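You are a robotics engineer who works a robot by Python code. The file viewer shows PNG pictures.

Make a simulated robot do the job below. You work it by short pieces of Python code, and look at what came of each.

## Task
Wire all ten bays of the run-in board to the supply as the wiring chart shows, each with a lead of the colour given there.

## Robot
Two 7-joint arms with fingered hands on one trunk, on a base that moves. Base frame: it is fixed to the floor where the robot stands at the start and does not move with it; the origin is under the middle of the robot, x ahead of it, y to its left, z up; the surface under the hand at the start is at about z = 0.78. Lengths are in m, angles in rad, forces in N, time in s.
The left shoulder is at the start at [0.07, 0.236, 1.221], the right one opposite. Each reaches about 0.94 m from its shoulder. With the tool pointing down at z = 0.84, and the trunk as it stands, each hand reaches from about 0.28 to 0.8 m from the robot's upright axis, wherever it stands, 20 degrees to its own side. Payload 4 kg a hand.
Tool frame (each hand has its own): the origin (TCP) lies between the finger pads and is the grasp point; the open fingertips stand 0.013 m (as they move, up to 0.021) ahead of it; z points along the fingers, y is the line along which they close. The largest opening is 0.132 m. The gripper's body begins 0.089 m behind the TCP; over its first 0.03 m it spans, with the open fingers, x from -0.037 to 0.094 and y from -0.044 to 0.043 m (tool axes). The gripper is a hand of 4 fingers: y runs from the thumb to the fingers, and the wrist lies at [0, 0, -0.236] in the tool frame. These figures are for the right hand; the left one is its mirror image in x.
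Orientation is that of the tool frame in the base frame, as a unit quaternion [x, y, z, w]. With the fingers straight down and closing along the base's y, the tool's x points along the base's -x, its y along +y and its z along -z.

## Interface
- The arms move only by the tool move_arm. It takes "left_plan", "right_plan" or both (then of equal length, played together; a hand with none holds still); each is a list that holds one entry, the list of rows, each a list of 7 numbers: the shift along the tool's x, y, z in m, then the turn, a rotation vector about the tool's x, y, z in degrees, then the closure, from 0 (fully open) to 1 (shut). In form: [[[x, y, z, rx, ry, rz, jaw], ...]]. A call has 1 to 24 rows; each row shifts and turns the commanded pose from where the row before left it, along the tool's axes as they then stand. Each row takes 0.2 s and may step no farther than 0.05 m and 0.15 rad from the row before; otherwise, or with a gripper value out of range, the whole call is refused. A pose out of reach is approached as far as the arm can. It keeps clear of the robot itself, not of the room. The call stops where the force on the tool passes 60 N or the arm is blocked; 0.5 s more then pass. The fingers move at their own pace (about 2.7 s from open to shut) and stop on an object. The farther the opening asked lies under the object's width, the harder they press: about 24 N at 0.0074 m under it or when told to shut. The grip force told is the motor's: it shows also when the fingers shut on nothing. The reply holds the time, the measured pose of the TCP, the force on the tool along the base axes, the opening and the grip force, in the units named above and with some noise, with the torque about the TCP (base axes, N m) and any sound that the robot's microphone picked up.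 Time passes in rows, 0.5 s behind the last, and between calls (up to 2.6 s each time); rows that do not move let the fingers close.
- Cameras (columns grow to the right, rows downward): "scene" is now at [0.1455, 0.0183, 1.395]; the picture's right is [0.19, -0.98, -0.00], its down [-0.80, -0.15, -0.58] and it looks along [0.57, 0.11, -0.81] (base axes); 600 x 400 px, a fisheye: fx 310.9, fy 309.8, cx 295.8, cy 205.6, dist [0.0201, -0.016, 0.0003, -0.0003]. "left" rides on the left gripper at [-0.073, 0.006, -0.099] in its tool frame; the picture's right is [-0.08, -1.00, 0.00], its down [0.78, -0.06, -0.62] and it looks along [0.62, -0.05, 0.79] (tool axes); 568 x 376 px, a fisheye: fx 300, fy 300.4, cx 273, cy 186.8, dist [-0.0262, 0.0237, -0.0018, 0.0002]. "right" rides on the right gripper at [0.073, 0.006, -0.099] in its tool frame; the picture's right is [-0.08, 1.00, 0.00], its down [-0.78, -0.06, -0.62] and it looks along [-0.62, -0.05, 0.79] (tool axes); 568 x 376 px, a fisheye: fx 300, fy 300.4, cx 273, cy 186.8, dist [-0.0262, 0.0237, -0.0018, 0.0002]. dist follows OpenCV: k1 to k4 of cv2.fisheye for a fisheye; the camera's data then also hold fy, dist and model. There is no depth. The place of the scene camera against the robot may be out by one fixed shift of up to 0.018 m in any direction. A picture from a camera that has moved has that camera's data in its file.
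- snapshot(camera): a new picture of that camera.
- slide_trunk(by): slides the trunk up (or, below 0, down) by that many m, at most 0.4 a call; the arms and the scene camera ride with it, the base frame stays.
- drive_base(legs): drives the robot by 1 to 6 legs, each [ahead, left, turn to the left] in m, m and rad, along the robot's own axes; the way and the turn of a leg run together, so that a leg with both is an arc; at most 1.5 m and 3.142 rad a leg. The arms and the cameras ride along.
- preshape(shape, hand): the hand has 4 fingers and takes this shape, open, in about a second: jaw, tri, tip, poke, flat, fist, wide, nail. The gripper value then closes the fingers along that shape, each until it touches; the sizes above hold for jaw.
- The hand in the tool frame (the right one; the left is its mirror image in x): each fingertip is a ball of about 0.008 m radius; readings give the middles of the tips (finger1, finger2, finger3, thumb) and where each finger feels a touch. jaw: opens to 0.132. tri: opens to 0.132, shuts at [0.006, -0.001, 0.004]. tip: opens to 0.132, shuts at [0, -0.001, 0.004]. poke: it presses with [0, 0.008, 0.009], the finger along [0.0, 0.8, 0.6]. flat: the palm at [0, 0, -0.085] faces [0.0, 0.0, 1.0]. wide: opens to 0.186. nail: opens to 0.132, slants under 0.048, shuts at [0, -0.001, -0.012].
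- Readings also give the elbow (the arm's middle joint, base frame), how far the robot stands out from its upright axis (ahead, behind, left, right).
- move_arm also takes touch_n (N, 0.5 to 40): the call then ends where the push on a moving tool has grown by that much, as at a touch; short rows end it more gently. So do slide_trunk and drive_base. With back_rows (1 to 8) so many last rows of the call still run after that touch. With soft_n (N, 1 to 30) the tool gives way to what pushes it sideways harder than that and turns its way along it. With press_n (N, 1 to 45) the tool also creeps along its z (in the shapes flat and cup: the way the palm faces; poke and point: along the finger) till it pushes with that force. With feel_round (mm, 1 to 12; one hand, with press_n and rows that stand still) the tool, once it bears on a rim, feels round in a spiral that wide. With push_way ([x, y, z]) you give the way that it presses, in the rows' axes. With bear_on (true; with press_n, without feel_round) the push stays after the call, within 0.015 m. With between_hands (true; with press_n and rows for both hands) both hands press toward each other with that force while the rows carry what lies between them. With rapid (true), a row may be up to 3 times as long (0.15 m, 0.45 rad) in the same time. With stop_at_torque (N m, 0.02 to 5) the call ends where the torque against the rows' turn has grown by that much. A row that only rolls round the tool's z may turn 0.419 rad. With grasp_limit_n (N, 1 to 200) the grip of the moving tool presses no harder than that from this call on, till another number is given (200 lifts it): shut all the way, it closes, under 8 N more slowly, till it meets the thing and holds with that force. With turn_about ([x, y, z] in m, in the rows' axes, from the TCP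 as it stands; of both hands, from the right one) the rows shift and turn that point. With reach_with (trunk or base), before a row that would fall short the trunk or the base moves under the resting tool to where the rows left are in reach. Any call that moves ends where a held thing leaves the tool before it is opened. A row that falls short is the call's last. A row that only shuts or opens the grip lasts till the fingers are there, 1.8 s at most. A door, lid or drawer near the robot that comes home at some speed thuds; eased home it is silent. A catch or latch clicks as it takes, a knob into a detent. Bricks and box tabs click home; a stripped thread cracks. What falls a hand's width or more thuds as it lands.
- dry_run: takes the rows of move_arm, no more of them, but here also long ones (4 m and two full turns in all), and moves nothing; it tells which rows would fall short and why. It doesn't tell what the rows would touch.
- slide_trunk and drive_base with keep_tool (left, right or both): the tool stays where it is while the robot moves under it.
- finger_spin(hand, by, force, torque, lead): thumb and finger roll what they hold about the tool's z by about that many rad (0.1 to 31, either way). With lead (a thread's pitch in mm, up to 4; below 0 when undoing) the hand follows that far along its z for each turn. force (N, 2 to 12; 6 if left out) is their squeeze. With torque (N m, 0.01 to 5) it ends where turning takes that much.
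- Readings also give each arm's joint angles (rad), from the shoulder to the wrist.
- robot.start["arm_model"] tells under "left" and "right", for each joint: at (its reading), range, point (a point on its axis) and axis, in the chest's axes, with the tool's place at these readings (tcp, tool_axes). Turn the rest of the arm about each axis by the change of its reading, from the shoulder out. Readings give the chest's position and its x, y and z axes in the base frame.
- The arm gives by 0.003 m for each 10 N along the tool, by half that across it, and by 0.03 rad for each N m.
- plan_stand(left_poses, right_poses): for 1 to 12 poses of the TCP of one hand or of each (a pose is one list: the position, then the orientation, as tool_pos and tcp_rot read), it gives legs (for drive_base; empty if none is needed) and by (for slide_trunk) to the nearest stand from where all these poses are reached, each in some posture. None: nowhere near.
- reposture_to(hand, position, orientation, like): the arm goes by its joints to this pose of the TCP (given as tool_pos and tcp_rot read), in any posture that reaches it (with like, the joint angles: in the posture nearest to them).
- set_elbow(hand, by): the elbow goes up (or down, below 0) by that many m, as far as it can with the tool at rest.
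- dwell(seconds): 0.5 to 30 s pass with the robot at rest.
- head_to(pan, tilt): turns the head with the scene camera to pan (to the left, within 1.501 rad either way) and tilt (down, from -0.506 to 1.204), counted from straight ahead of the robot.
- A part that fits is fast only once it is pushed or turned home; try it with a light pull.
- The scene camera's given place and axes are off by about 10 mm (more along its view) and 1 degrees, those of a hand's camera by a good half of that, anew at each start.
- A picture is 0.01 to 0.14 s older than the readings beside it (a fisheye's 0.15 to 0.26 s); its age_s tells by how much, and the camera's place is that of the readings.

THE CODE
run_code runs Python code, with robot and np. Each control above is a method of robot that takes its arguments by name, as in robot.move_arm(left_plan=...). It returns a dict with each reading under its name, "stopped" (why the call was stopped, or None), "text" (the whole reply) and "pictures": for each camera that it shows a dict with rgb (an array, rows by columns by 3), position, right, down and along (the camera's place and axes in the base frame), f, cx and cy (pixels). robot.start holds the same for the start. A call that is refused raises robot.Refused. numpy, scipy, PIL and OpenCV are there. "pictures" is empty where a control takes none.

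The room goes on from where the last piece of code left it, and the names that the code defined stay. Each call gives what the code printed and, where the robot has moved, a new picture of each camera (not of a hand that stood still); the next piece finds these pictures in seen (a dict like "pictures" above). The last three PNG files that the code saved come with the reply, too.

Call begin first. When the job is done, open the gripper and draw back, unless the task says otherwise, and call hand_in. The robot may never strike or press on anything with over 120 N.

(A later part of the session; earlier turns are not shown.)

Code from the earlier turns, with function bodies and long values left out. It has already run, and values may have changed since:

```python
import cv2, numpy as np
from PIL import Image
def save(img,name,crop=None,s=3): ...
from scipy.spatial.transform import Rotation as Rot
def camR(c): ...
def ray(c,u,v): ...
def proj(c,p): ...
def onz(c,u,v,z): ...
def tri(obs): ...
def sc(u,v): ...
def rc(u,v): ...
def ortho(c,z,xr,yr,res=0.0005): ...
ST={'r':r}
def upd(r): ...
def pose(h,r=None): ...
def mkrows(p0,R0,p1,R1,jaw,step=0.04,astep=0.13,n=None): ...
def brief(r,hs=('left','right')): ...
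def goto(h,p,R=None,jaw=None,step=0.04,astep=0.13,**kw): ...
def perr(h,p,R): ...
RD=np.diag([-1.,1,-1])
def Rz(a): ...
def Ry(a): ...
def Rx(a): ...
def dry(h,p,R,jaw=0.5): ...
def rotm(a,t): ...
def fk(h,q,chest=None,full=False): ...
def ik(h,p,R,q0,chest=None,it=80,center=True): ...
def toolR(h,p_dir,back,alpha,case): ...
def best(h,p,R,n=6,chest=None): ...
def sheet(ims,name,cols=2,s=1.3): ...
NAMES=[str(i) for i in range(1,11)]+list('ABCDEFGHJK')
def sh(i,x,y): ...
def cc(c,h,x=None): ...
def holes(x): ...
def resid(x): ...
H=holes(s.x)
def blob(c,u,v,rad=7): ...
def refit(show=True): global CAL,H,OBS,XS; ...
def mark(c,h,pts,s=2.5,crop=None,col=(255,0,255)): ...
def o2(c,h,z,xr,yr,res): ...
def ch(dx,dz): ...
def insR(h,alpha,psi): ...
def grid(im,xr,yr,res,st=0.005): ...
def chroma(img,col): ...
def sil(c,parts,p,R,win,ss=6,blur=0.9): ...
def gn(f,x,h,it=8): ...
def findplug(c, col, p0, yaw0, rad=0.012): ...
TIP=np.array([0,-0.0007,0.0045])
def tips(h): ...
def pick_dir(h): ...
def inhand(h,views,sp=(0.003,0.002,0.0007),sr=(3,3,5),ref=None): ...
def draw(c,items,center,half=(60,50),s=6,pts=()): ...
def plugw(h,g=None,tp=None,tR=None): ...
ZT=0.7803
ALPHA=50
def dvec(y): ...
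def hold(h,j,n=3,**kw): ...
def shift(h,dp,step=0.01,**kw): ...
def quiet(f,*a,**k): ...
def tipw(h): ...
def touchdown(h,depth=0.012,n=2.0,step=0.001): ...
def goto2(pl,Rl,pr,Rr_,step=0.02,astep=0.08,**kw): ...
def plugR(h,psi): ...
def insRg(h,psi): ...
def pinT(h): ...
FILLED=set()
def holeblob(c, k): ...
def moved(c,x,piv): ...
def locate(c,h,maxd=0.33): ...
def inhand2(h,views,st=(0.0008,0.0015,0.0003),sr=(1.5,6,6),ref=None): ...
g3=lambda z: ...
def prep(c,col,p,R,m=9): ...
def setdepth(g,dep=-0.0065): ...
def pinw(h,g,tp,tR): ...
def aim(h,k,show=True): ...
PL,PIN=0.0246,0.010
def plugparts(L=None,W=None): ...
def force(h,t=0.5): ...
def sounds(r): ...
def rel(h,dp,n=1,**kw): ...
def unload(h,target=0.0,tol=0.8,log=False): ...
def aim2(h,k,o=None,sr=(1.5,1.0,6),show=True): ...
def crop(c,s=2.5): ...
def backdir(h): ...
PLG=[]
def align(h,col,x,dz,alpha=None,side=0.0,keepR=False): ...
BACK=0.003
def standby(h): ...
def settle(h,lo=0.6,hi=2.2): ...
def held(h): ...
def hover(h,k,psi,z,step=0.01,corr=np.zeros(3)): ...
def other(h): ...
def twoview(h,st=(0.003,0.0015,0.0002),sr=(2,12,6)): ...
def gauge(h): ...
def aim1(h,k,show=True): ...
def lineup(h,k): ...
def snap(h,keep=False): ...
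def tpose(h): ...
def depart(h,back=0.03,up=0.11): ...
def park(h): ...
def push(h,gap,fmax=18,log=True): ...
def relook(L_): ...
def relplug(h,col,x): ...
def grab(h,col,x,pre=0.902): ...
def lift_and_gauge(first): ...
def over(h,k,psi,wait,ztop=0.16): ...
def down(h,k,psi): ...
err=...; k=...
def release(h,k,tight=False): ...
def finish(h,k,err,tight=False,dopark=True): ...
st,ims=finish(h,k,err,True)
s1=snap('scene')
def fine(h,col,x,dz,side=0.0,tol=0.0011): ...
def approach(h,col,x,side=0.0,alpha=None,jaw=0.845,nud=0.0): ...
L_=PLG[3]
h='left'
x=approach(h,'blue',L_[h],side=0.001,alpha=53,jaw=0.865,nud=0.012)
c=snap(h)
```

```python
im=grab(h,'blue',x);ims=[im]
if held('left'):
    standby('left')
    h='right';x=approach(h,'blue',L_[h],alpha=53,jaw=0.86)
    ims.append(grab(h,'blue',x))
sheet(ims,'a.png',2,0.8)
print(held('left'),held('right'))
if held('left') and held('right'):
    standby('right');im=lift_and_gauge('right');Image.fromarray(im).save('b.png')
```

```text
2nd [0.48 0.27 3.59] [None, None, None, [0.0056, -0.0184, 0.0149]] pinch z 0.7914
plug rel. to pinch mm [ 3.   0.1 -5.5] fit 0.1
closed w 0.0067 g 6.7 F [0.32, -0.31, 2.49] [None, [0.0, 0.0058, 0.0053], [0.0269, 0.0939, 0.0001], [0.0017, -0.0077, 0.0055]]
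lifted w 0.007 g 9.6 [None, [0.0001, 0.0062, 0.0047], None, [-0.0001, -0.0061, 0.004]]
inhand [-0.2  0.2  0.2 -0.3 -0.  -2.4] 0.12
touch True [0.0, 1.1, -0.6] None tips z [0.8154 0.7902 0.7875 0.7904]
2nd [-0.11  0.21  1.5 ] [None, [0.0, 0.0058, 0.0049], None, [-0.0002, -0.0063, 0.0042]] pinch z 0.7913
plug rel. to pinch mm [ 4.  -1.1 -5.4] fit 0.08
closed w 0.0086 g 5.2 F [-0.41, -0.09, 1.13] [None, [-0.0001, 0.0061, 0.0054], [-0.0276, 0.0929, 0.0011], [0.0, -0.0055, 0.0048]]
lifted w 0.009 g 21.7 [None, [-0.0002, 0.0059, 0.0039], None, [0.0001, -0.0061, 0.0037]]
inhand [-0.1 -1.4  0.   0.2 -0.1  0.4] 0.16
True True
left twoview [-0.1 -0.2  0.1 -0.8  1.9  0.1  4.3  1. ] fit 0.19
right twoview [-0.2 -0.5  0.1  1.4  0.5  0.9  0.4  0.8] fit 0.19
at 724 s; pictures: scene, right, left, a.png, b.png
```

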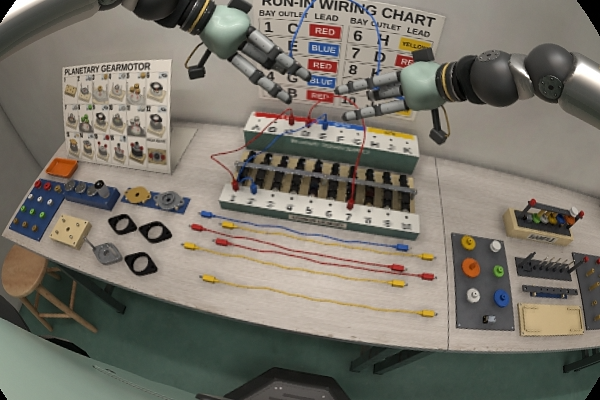

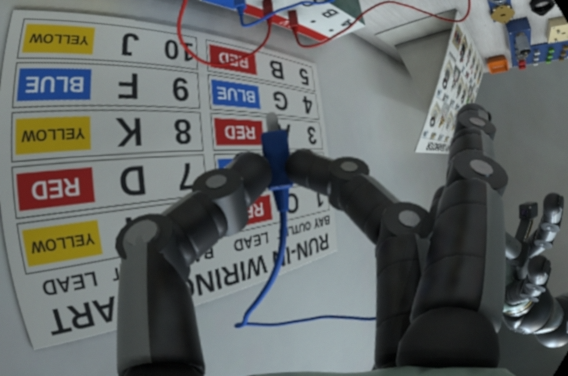

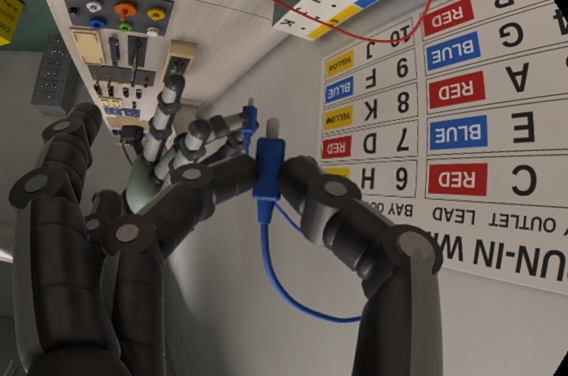

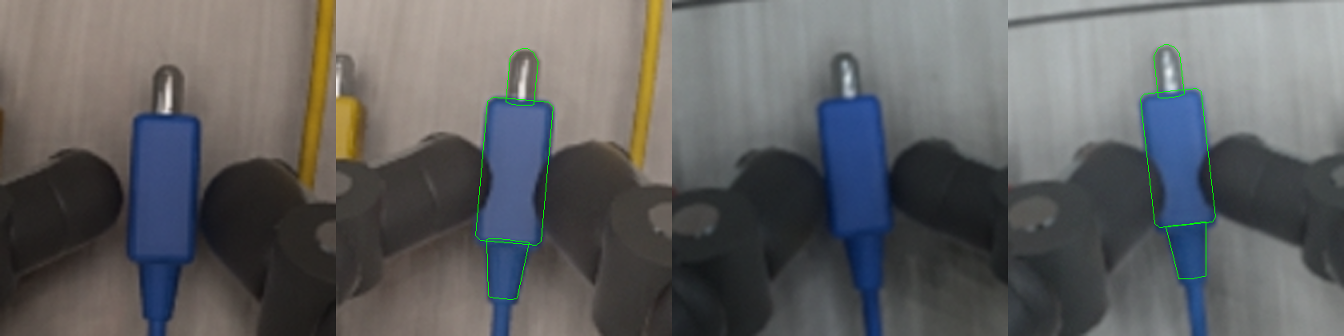

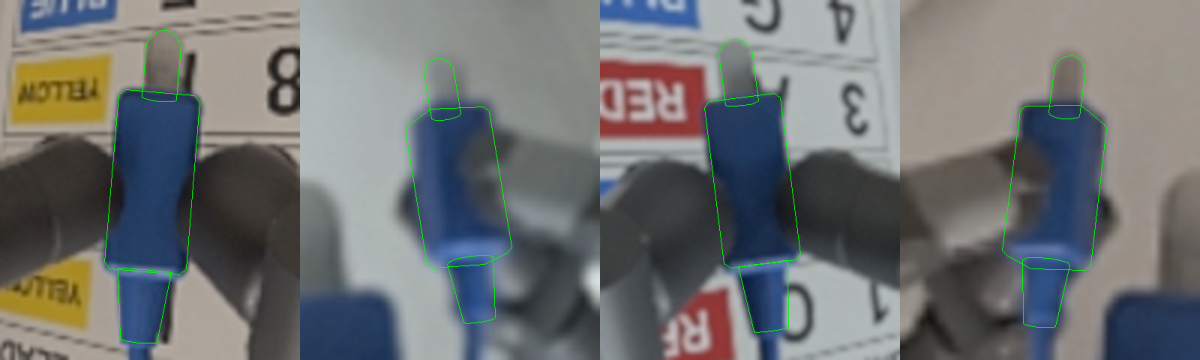

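```python
def over_side(h,k,psi,wait,dy=0.09):
    o=other(h);s=1 if h=='left' else -1;Ri=insRg(h,psi);off=np.array([-0.01,s*dy,0])
    P_={h:H[k]+off+[0,0,0.18]-Ri@pinT(h),o:np.array(wait)};R_={h:Ri,o:insRg(o,62)}
    r=goto2(P_['left'],R_['left'],P_['right'],R_['right'])
    r=goto(h,H[k]+off+[0,0,0.03]-Ri@pinT(h),Ri,step=0.006,touch_n=3)
    if not r['stopped']: r=goto(h,H[k]+[0,0,0.025]-Ri@pinT(h),Ri,step=0.006,touch_n=3)
    if not r['stopped']: r=down(h,k,psi)
    return r
h='right';k=NAMES.index('F')
r=over_side(h,k,42,[0.68,0.10,1.09])
if not r['stopped']:
    err,ims=lineup(h,k);sheet(ims,'a.png',2,1)
```

```text
down [-0.7, -0.5, 0.6] [None, [0.0004, 0.0064, 0.0042], None, [-0.0004, -0.006, 0.003]] True
pin-hole [-0.3 -2.7 12.4] axis [ 0.01 -0.01 -1.  ] dx [-0.1  0.3  0.   0.  -0.   0.6] fit 0.2 corr [-0.2 -1.6 -0.6] F,G,H F [-0.48, -0.17, 0.22]
pin-hole [ 0.2 -0.8  5.7] axis [ 0.01 -0.   -1.  ] dx [-0.2  0.2  0.   0.  -0.   0.5] fit 0.18 corr [ 0.5 -1.2 -1.3] F,G,H F [-0.07, -0.12, -0.35]
at 746 s; pictures: scene, right, left, a.png
```

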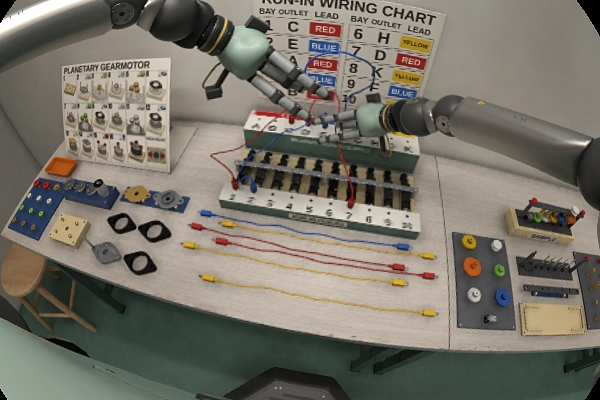

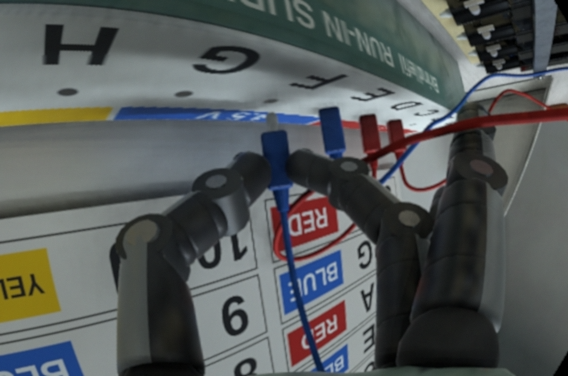

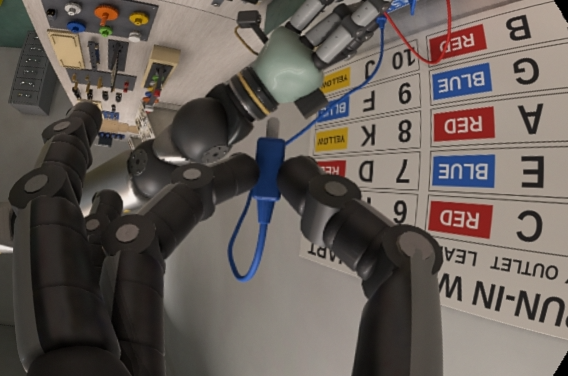

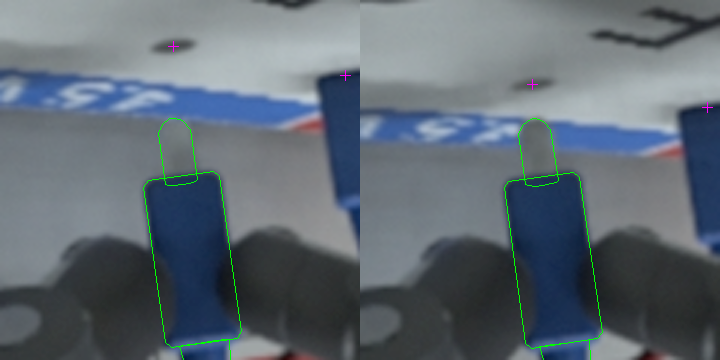

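```python
st,ims=push(h,err[2])
if st=='seated':
    im,r=release(h,k);ims.append(im)
    if not r['stopped']: r=shift(h,[-0.02,-0.07,0.03],step=0.008,touch_n=3)
    s1=snap('scene');c=snap(h)
    if not r['stopped']: r=depart(h,0.02,0.10)
    if not r['stopped']: park(h)
    sheet([cv2.resize(s1['rgb'][30:218,220:504],(568,376)),c['rgb']],'b.png',2,1.2)
sheet(ims,'a.png',3,1)
```

```text
seated 1.5/0.8 3.3/3.0 3.0/3.8 3.8/5.5 5.3/7.2 5.8/8.9 6.1/10.0 6.5/12.4 11.4/10.0 9.7/11.7 9.8/13.7 11.5/16.6 F [-3.5 -0.6 16.6] w 0.0091 [None, [0.0003, 0.0066, 0.0041], None, [0.0003, -0.0053, 0.0034]]
pull test F [ 1.4  0.6 -1.5] rise mm 1.6
depart None [1.0, -0.6, 1.3] None
at 791 s; pictures: scene, right, b.png, a.png
```

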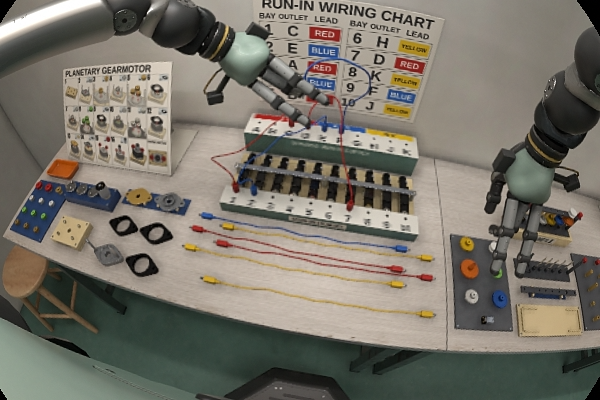

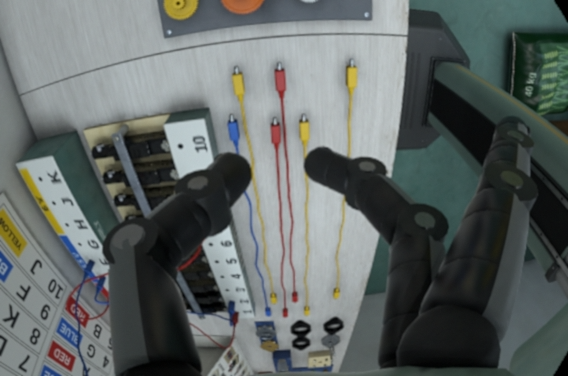

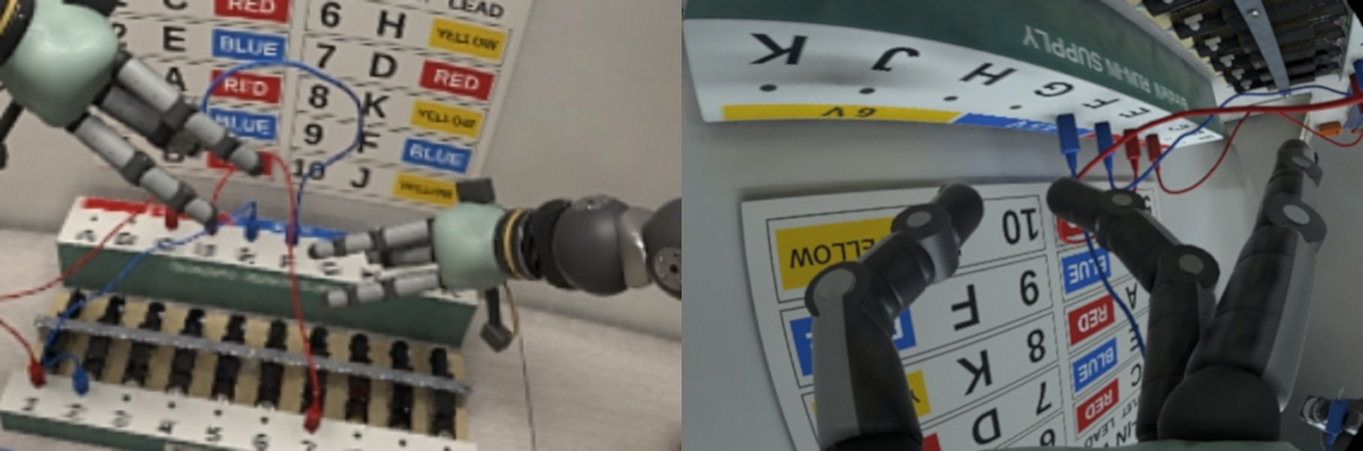

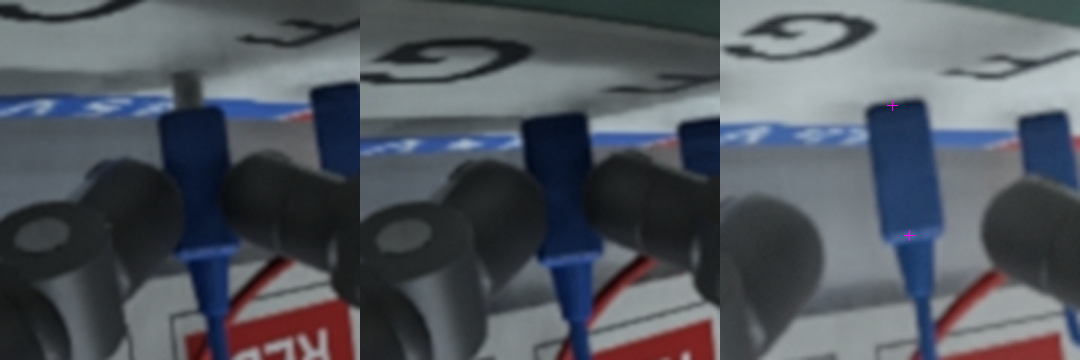

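```python
def to_bay(h,k,psi,front=0.04):
    Ri=insRg(h,psi);p,R=pose(h)
    r=goto(h,[0.58,(p[1]+H[k][1])/2,1.07],Ri,step=0.02)
    off=np.array([-front,0,0])
    r=goto(h,H[k]+off+[0,0,0.17]-Ri@pinT(h),Ri,step=0.015)
    r=goto(h,H[k]+off+[0,0,0.065]-Ri@pinT(h),Ri,step=0.006,touch_n=3)
    if not r['stopped']: r=goto(h,H[k]+[0,0,0.04]-Ri@pinT(h),Ri,step=0.006,touch_n=3)
    if not r['stopped']: r=down(h,k,psi)
    return r
h='left';k=8
r=to_bay(h,k,50)
if not r['stopped']:
    err,ims=lineup(h,k);sheet(ims,'a.png',2,1)
brief(ST['r'])
```

```text
down [0.3, -0.3, -0.5] [None, [-0.0008, 0.0051, 0.0048], None, [0.0001, -0.0069, 0.0038]] True
pin-hole [ 0.2  1.9 13.7] axis [ 0.  0. -1.] dx [-0.1 -0.1  0.  -0.  -0.  -0.3] fit 0.11 corr [-0.7  0.7  0. ] 8,9,10 F [0.27, -0.21, -0.35]
pin-hole [ 0.6 -0.   4.9] axis [ 0.  0. -1.] dx [-0.2 -0.1  0.  -0.  -0.  -0.5] fit 0.11 corr [-1.9  0.2  1. ] 8,9,10 F [-0.59, 0.1, -0.18]
left p [ 0.6328 -0.111   0.8497] F [-0.59, 0.1, -0.18] w 0.007 g 9.9 q [1.541, 0.353, -2.15, 1.822, -0.113, -0.51, 0.229]
right p [ 0.518  -0.2494  1.018 ] F [-0.19, 0.06, -0.12] w 0.0222 g 0.1 q [2.299, 0.827, -2.15, 2.143, -1.309, 0.387, -0.346]
at 812 s; pictures: scene, left, a.png
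```

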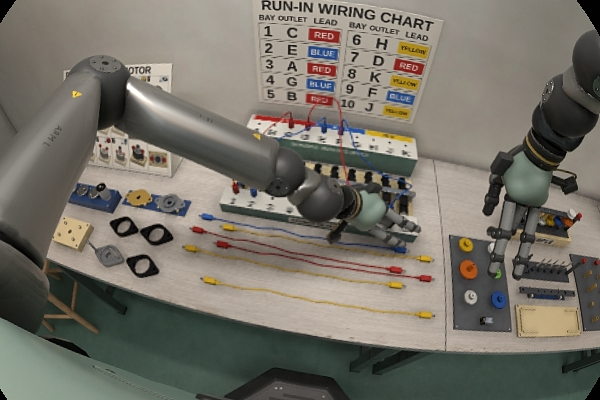

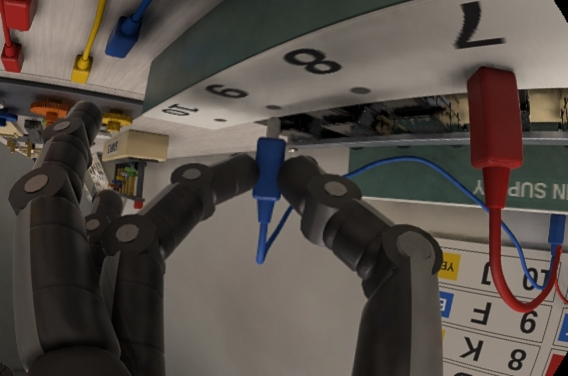

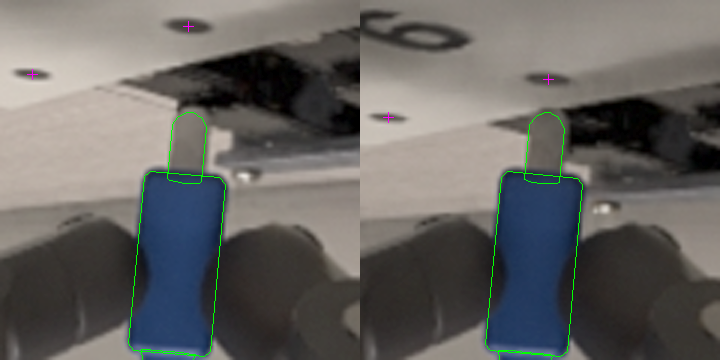

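```python
st,ims=finish(h,k,err,True);sheet(ims,'a.png',3,1)
s1=snap('scene');save(s1['rgb'],'b.png',(170,60,450,330),3.5)
```

```text
seated 0.7/1.7 2.3/2.2 2.0/4.4 2.7/5.1 4.8/6.7 4.1/8.8 5.0/9.9 8.8/8.8 9.4/10.1 9.6/11.8 10.3/15.5 F [-0.8  3.1 15.5] w 0.0074 [None, [-0.0002, 0.0061, 0.0037], None, [0.0, -0.0059, 0.0024]]
pull test F [ 0.3 -0.8 -2.4] rise mm 2.2
depart None [-0.3, -0.2, -0.2] None
at 852 s; pictures: scene, left, a.png, b.png
```

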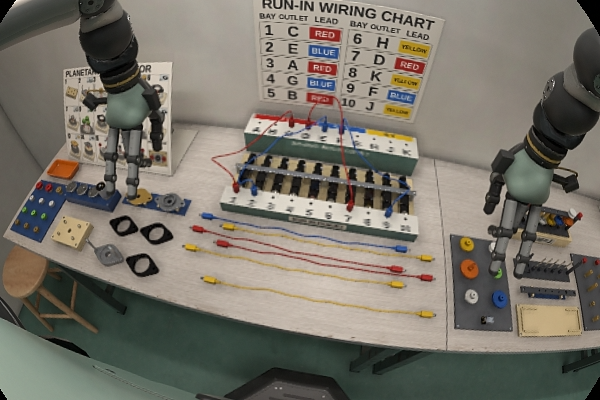

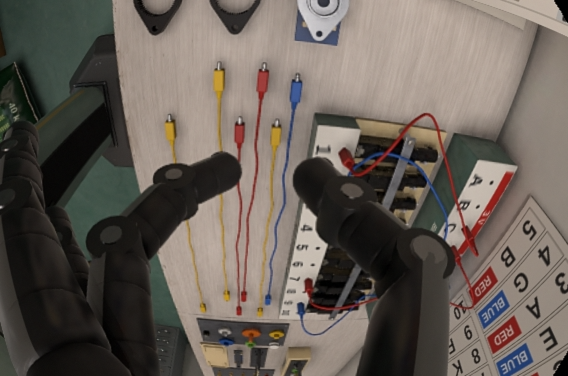

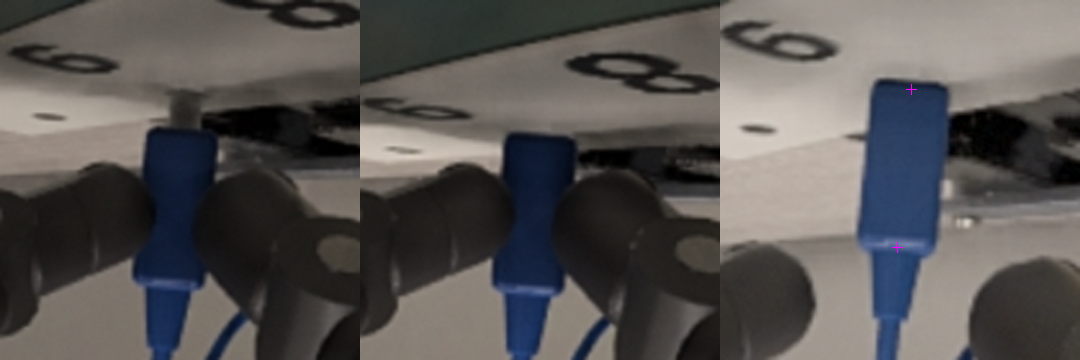

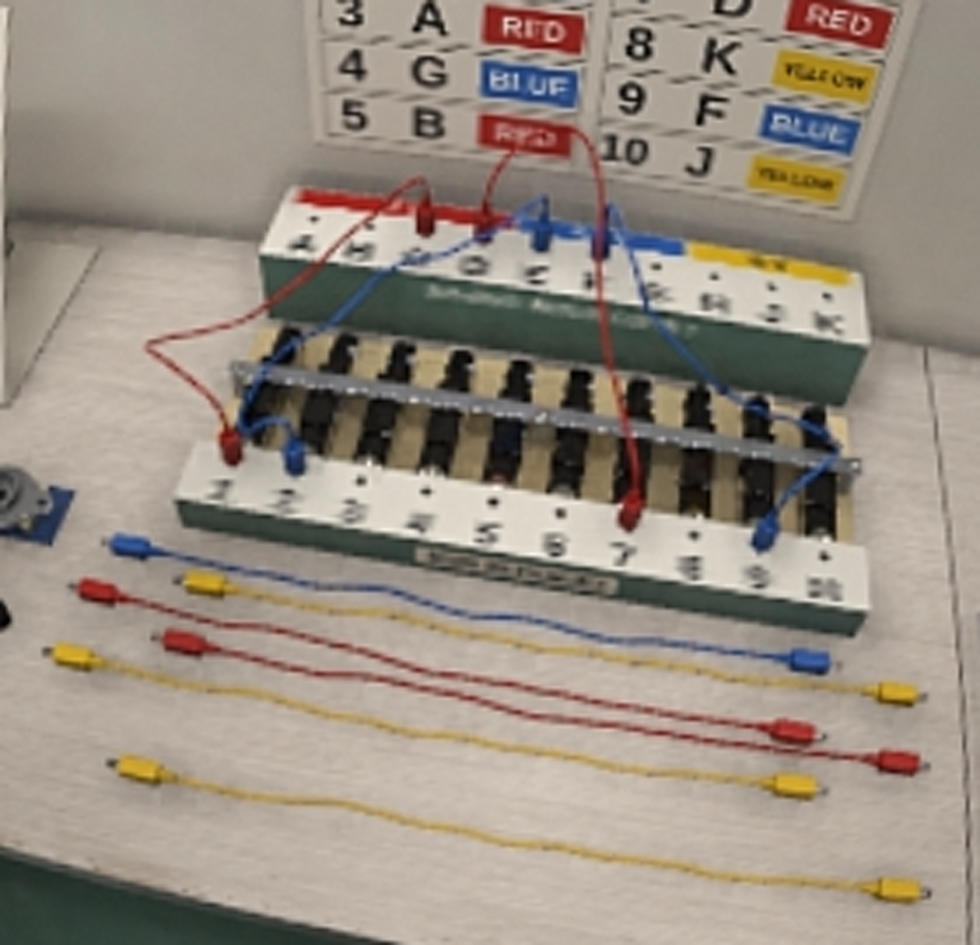

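```python
L_=PLG[5];relook(L_)
h='left';x=approach(h,'red',L_[h],side=0.001,alpha=54,jaw=0.872)
c=snap(h);save(c['rgb'],'c.png',(0,60,428,280),2)
im=grab(h,'red',x);ims=[im]
if held('left'):
    standby('left')
    h='right';x=approach(h,'red',L_[h],alpha=54,jaw=0.86)
    ims.append(grab(h,'red',x))
sheet(ims,'a.png',2,0.8)
print(held('left'),held('right'))
if held('left') and held('right'):
    standby('right');im=lift_and_gauge('left');Image.fromarray(im).save('b.png')
```

```text
left [ 0.5111  0.2309 90.2383] 0.17
right [  0.5112  -0.2164 -90.147 ] 0.09
touch True [0.1, -0.7, 0.0] None tips z [0.8169 0.7923 0.7919 0.7928]
2nd [ 0.7  -0.18  0.76] [None, None, None, [0.0055, -0.0185, 0.0151]] pinch z 0.7909
plug rel. to pinch mm [ 3.2  0.5 -5. ] fit 0.07
closed w 0.0085 g 5.6 F [0.13, 0.03, 1.06] [None, [-0.0003, 0.005, 0.0045], [0.0274, 0.094, 0.0003], [0.0002, -0.0067, 0.0034]]
lifted w 0.0065 g 9.8 [None, [-0.0003, 0.0059, 0.0054], None, [0.0002, -0.0056, 0.0035]]
inhand [ 0.   0.1  0.1 -0.3 -0.1 -0.8] 0.13
touch True [0.2, -0.6, -0.7] None tips z [0.8189 0.7922 0.7918 0.793 ]
2nd [-0.3   0.3   1.11] [None, None, None, [-0.0008, -0.0065, 0.0031]] pinch z 0.7906
plug rel. to pinch mm [ 2.6 -1.6 -4.7] fit 0.06
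closed w 0.0116 g 6.5 F [-0.47, 0.07, 1.22] [None, [-0.0006, 0.0061, 0.0038], [-0.0271, 0.0918, 0.0009], [-0.0006, -0.006, 0.0028]]
lifted w 0.0102 g 22.3 [None, [-0.0002, 0.0064, 0.0033], None, [-0.0006, -0.0066, 0.0028]]
inhand [-0.3 -1.3  0.   0.  -0.1  0.6] 0.15
True True
right twoview [ 0.2  0.1  0.   2.4 -0.1  0.8  1.1  1.5] fit 0.24
left twoview [-0.2  0.   0.  -0.2  0.4 -0.2  2.  -0.2] fit 0.18
at 946 s; pictures: scene, right, left, c.png, a.png, b.png
```

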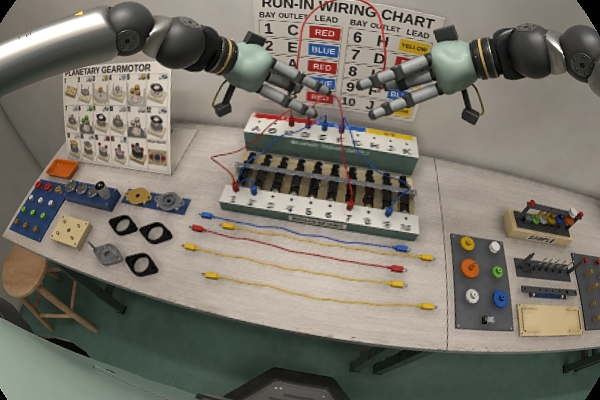

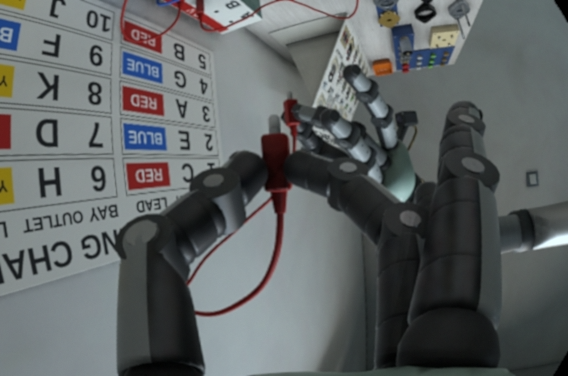

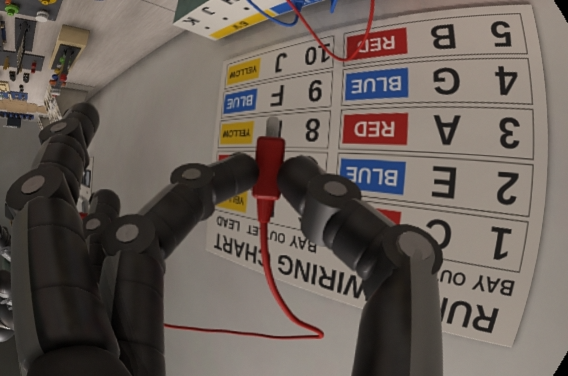

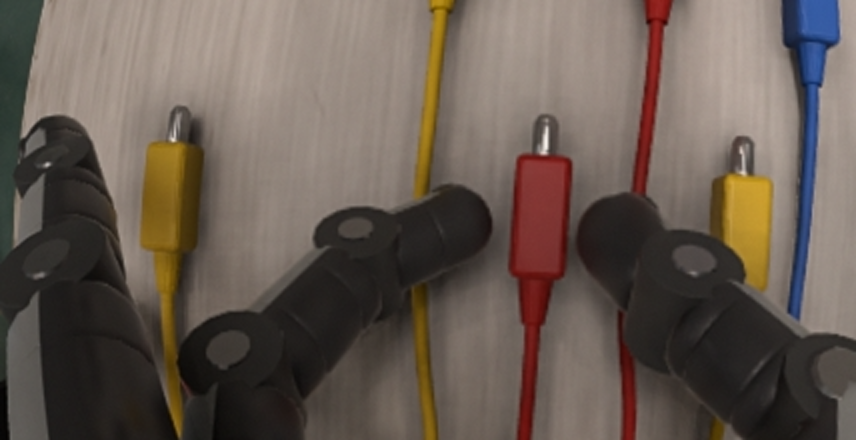

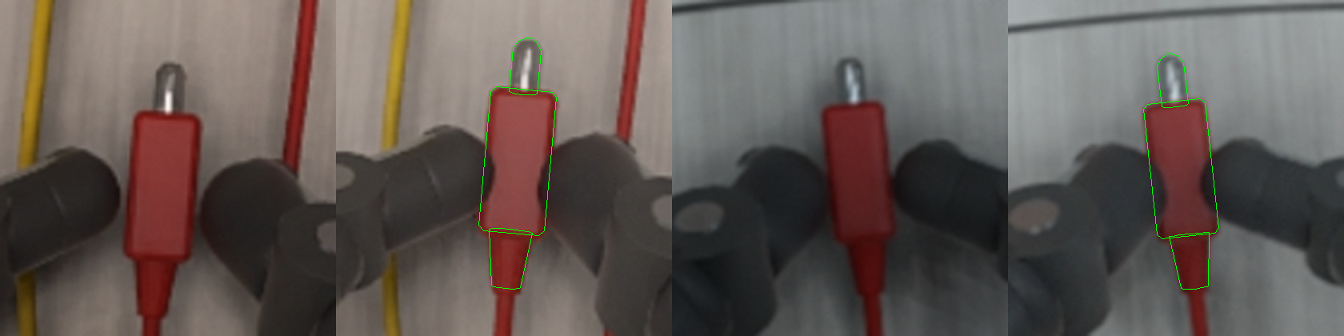

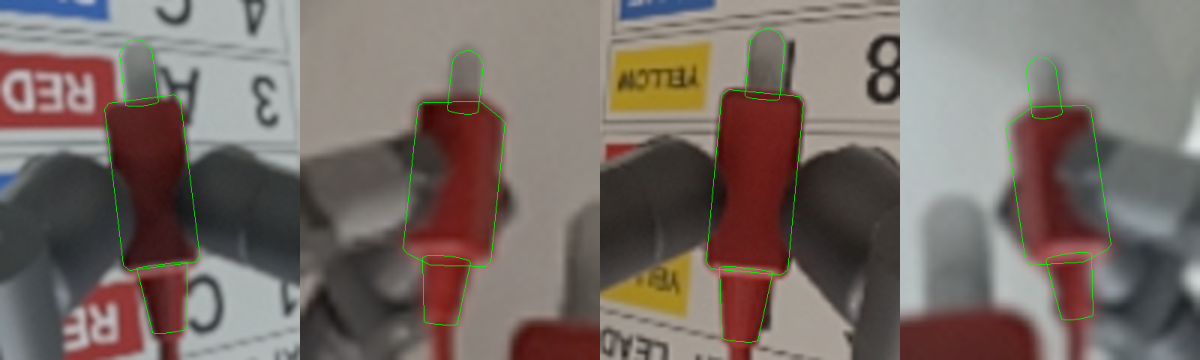

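```python
h='left';k=NAMES.index('B')
r=over(h,k,42,[0.67,0.0,1.09])
if not r['stopped']:
    err,ims=lineup(h,k);sheet(ims,'a.png',2,1)
```

```text
down [-0.4, -0.6, -0.1] [None, [-0.0001, 0.0055, 0.0062], None, [-0.0007, -0.0059, 0.0037]] True
pin-hole [-2.7  1.4 14.4] axis [ 0. -0. -1.] dx [-0.3  0.1  0.  -0.  -0.  -0.4] fit 0.14 corr [ 0.6  0.4 -1. ] A,B F [-0.1, -0.13, -0.09]
pin-hole [ 1.1 -0.2  5. ] axis [-0.  0. -1.] dx [-0.5  0.1  0.  -0.   0.  -0.4] fit 0.14 corr [-0.2  0.1 -1.1] B F [-0.51, -0.2, 0.22]
pin-hole [ 0.8 -0.9  3.6] axis [-0. -0. -1.] dx [-0.5  0.1  0.  -0.  -0.  -0.4] fit 0.14 corr [-0.3 -0.1 -0.8] B F [-0.14, 0.0, -0.22]
pin-hole [-0.5  0.3  3.6] axis [-0. -0. -1.] dx [-0.5  0.1  0.  -0.   0.  -0.4] fit 0.14 corr [-0.6 -0.5 -0.6] B F [0.05, -0.24, -0.39]
at 969 s; pictures: scene, right, left, a.png
```

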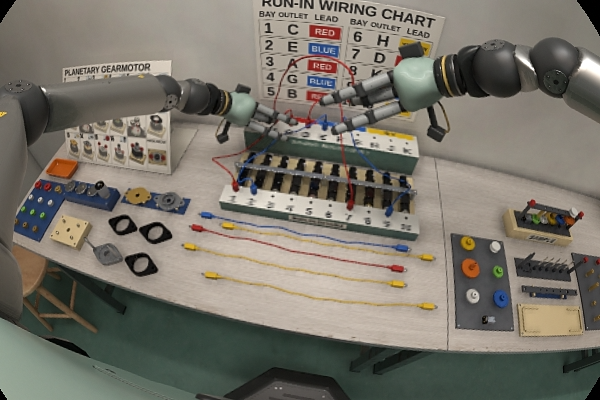

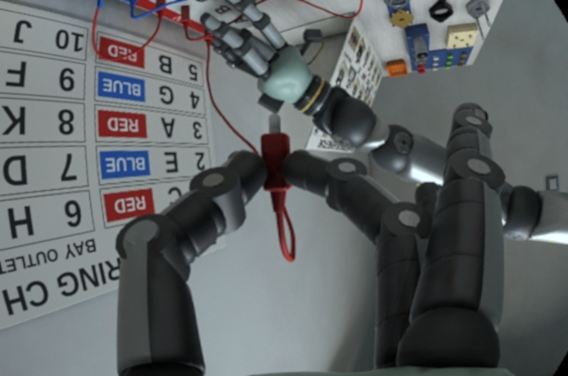

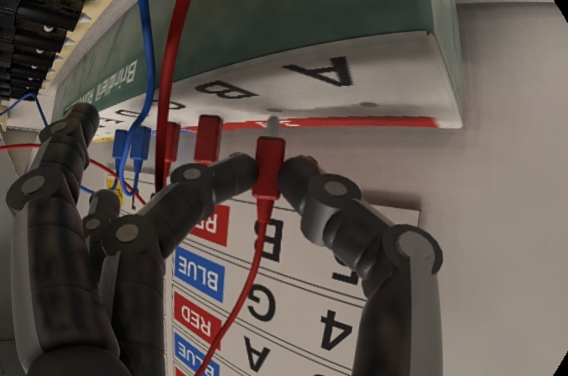

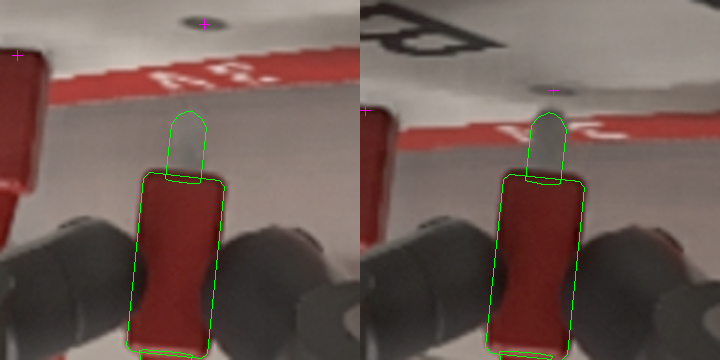

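```python
st,ims=finish(h,k,err);sheet(ims,'a.png',3,1)
if st=='seated':
    h='right';k=4
    r=to_bay(h,k,50)
    if not r['stopped']:
        err,ims=lineup(h,k);sheet(ims,'b.png',2,1)
```

```text
seated 0.3/0.8 3.0/2.4 2.7/3.7 3.5/4.9 4.8/5.7 6.8/7.7 5.0/8.8 7.4/11.0 6.7/12.1 9.9/9.9 11.2/13.0 11.3/14.5 F [-3.8 -0.5 14.5] w 0.0073 [None, [-0.0004, 0.0065, 0.0054], None, [0.0001, -0.0054, 0.0032]]
pull test F [-0.5 -1.5 -1.2] rise mm 2.1
depart None [0.5, -0.1, 0.2] None
down [0.3, -0.1, -0.9] [None, [-0.001, 0.005, 0.0064], None, [-0.0022, -0.0065, 0.006]] True
pin-hole [ 0.4 -1.6 12.4] axis [-0.01  0.   -1.  ] dx [ 0.2  0.1  0.   0.  -0.  -0.2] fit 0.14 corr [ 0.5 -1.4 -0. ] 3,4,5,6 F [0.19, -0.25, -0.26]
pin-hole [-0.9  0.2  5.8] axis [-0.02  0.01 -1.  ] dx [ 0.1  0.1  0.  -0.  -0.  -1. ] fit 0.18 corr [ 1.1 -1.2 -0.4] 3,4,5,6 F [-0.08, 0.02, -0.21]
pin-hole [ 2.2 -0.7 -1.5] axis [ 0.06 -0.05 -1.  ] dx [ 7.2  1.6  0.  -0.  -0.   4.4] fit 0.53 corr [0. 0. 0.]  F [0.21, 0.19, -0.01]
pin-hole [ 1.4  0.1 -1.8] axis [-0. -0. -1.] dx [ 7.7  2.2 -0.  -0.  -0.   0.1] fit 0.5 corr [0. 0. 0.]  F [0.38, -0.07, 0.23]
pin-hole [-3.   1.6 12.8] axis [-0.09  0.08 -0.99] dx [-3.2  0.6 -0.  -0.  -0.  -6.9] fit 0.56 corr [ 1.4 -1.3  0. ] 3,4,5,6 F [-0.23, -0.16, -0.24]
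at 1042 s; pictures: scene, right, left, a.png, b.png
```

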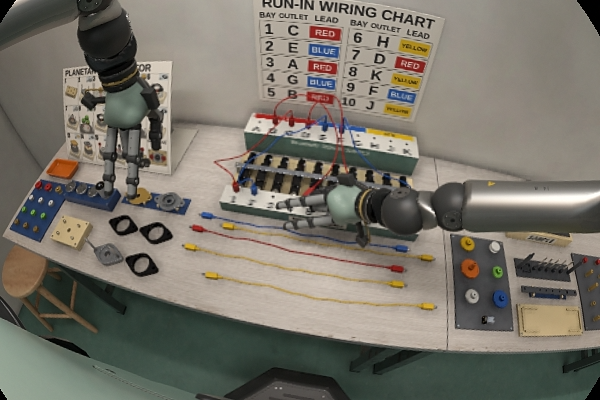

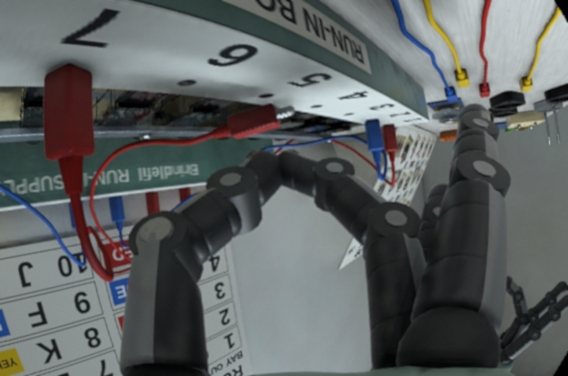

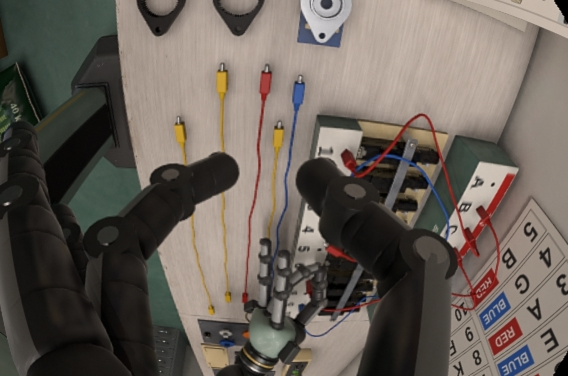

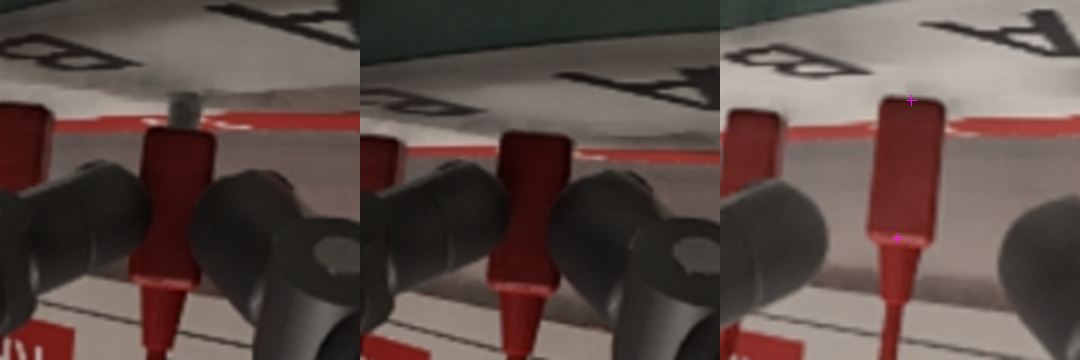

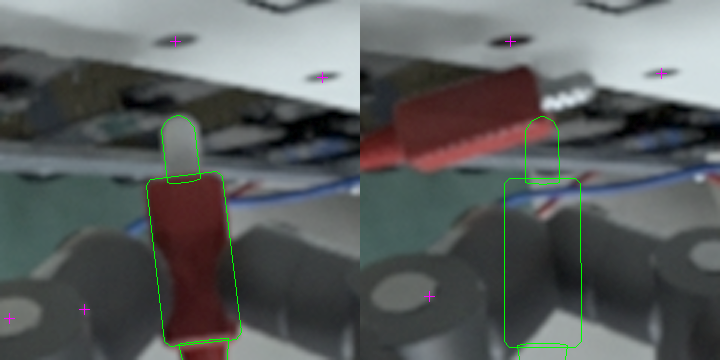

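```python
h='right';c0=snap(h)
r=shift(h,[-0.01,0,0.05],step=0.008,touch_n=3);hold(h,0.6,3);c1=snap(h)
r=shift(h,[-0.03,-0.01,0.04],step=0.008,touch_n=3)
r=goto(h,[0.60,0.04,0.93],Ry(-5)@RD,step=0.015,astep=0.1,jaw=0.3);c2=snap(h)
sheet([c1['rgb'],c2['rgb']],'a.png',2,1.4)
xr=(0.59,0.75);yr=(-0.04,0.14)
Image.fromarray(grid(ortho(locate(c2,h)[0],0.8215,xr,yr,0.0002),xr,yr,0.0002,0.01)).save('b.png')
```

```text
at 1061 s; pictures: scene, right, a.png, b.png
```

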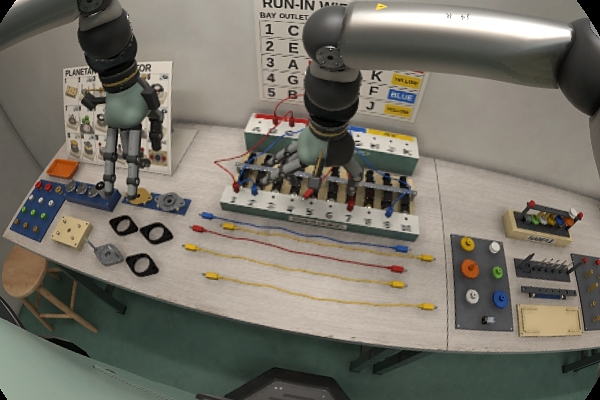

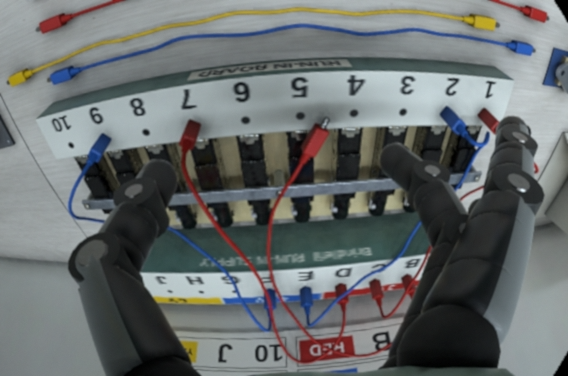

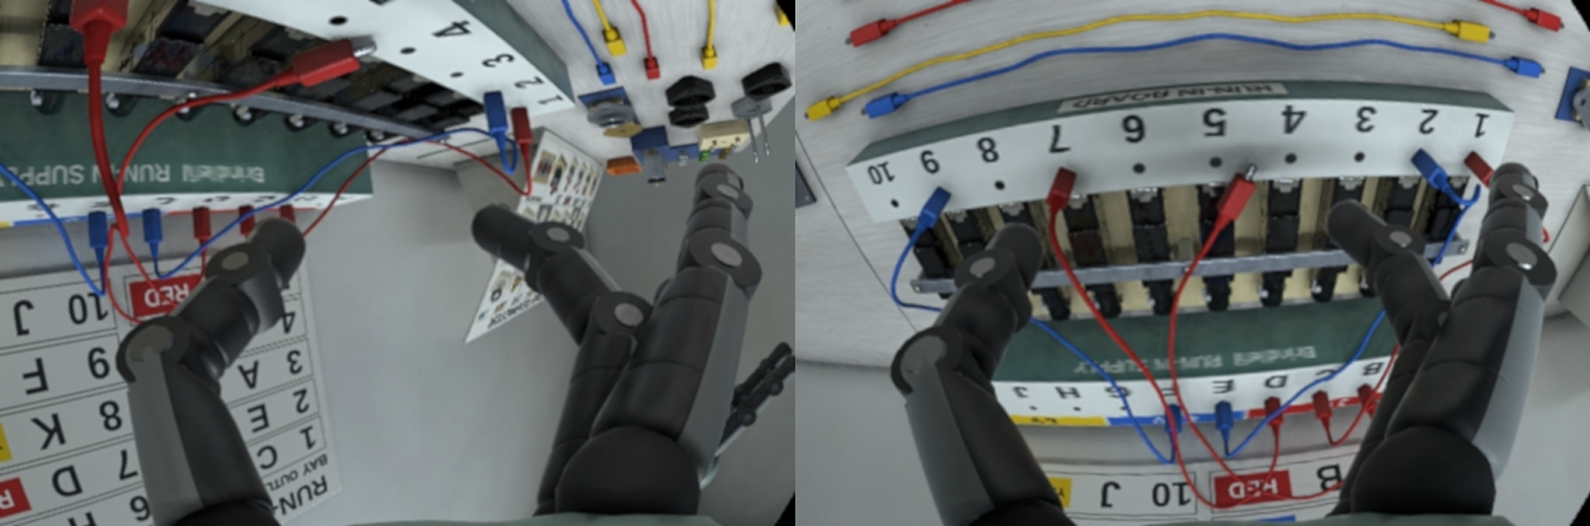

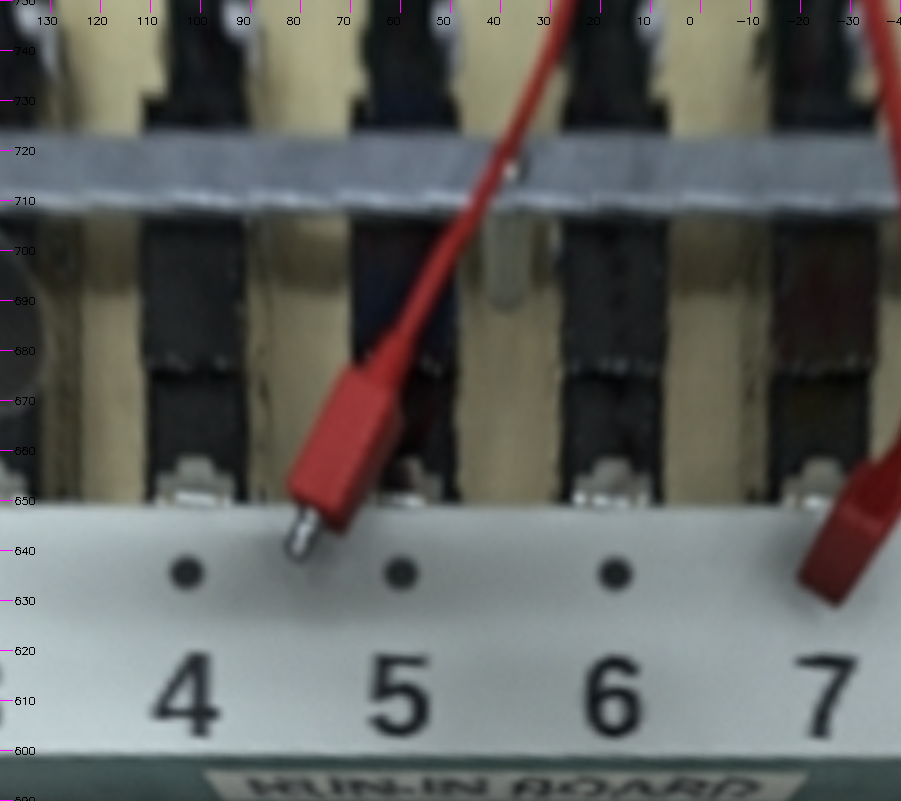

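```python
def fitfree(cams,col,p0,R0):
    parts=plugparts()[:2];x=np.zeros(6)
    P_=lambda x:(p0+x[:3],R0@Rot.from_rotvec(np.radians(x[3:])).as_matrix())
    for rep in range(4):
        pre=[(c,)+prep(c,col,*P_(x)) for c in cams]
        f=lambda x:np.concatenate([((sil(c,parts,*P_(x),win)-t)*w).ravel() for c,win,t,w in pre]+[0.5*x/np.r_[.01,.01,.01,8,20,20]])
        x,rs=gn(f,x,[.0003,.0003,.0003,2,1.5,1.5])
    return P_(x),float(np.sqrt((rs**2).sum()/sum(q[2].sum() for q in pre)))
cams=[locate(c,h)[0] for c in (c0,c1,c2)]
(pp,RR),e=fitfree(cams,'red',np.array([0.662,0.071,0.823]),Rz(153)@Ry(5));print(pp,RR,e,Rot.from_matrix(RR).as_euler('ZYX',degrees=True))
Image.fromarray(np.hstack([draw(c,[(pp,RR)],pp,(50,40),4) for c in cams])).save('a.png')
for al in (60,55,50):
    R=toolR('right',RR[:,0],RR[:,2],al,'B');t=dry('right',pp+[0,0,0.005],R)['text'];print(al,t)
    b=best('right',pp,R,4);print([(round(m,2),q.round(2),pts[3].round(2),pts[4].round(2)) for m,q,pts in b[:1]])
```

```text
[0.6592 0.0715 0.8235] [[-0.8451 -0.4916 -0.2101]
 [ 0.5186 -0.8492 -0.0992]
 [-0.1297 -0.1928  0.9726]] 0.1901361819856474 [148.464    7.4507 -11.2111]
60 every row is in reach
right fingertips at the last pose, as now bent (base frame): [[0.692, 0.163, 0.867], [0.683, 0.118, 0.833], [0.731, 0.145, 0.849], [0.629, 0.025, 0.813]]
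[(np.float64(0.33), array([ 1.55, -0.07, -2.07,  0.81, -0.99,  0.73,  1.54]), array([ 0.49, -0.18,  1.2 ]), array([ 0.69, -0.01,  1.11]))]
55 every row is in reach
right fingertips at the last pose, as now bent (base frame): [[0.694, 0.161, 0.868], [0.683, 0.118, 0.833], [0.731, 0.145, 0.847], [0.629, 0.025, 0.813]]
[(np.float64(0.28), array([ 1.55, -0.12, -2.21,  0.71, -0.89,  0.94,  1.57]), array([ 0.48, -0.17,  1.2 ]), array([ 0.7 , -0.01,  1.1 ]))]
50 every row is in reach
right fingertips at the last pose, as now bent (base frame): [[0.696, 0.16, 0.87], [0.682, 0.119, 0.833], [0.731, 0.145, 0.845], [0.628, 0.025, 0.813]]
[(np.float64(0.2), array([ 1.53, -0.16, -2.36,  0.63, -0.7 ,  1.15,  1.69]), array([ 0.48, -0.16,  1.19]), array([ 0.7 , -0.02,  1.08]))]
at 1061 s; pictures: scene, a.png
```

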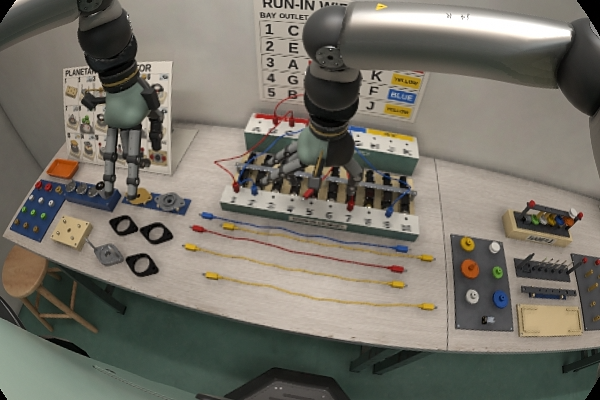

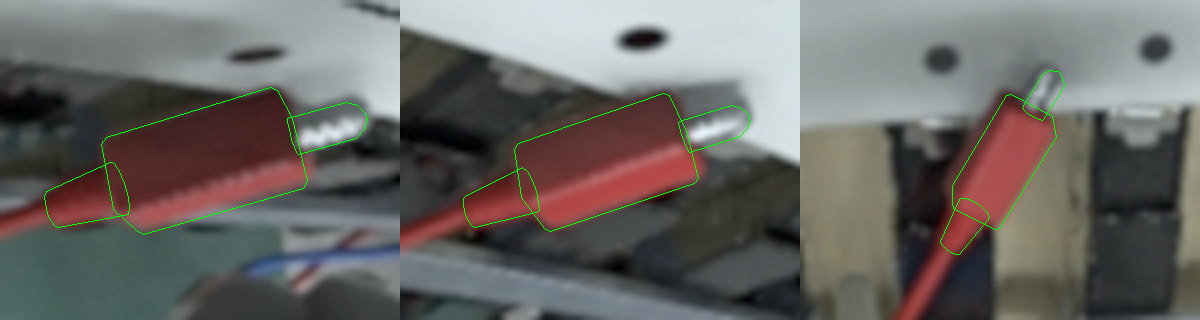

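```python
RR2=Rz(148.5)@Ry(7.5)@Rx(-4)
Rg=toolR('right',RR2[:,0],RR2[:,2],55,'B')
pc=pp-0.004*RR2[:,0]
r=goto(h,pc-Rg@TIP+[0,0,0.09],Rg,jaw=0.75,step=0.012,astep=0.08)
r=goto(h,pc-Rg@TIP+[0,0,0.025],Rg,step=0.006,touch_n=3);brief(r,[h])
c=snap(h);a=locate(c,h);print(a[3:])
Image.fromarray(draw(a[0],[(pp,RR2)],pp,(90,70),4,H)).save('a.png')
```

```text
right p [0.6638 0.0687 0.8532] F [0.0, -0.2, -0.2] w 0.034 g 0.1 q [1.613, -0.251, -2.402, 0.586, -0.925, 1.175, 1.639]
(array([ 0.0004,  0.0006,  0.0009,  0.0014,  0.    , -0.0063]), ['3', '4', '5'])
at 1069 s; pictures: scene, right, a.png
```

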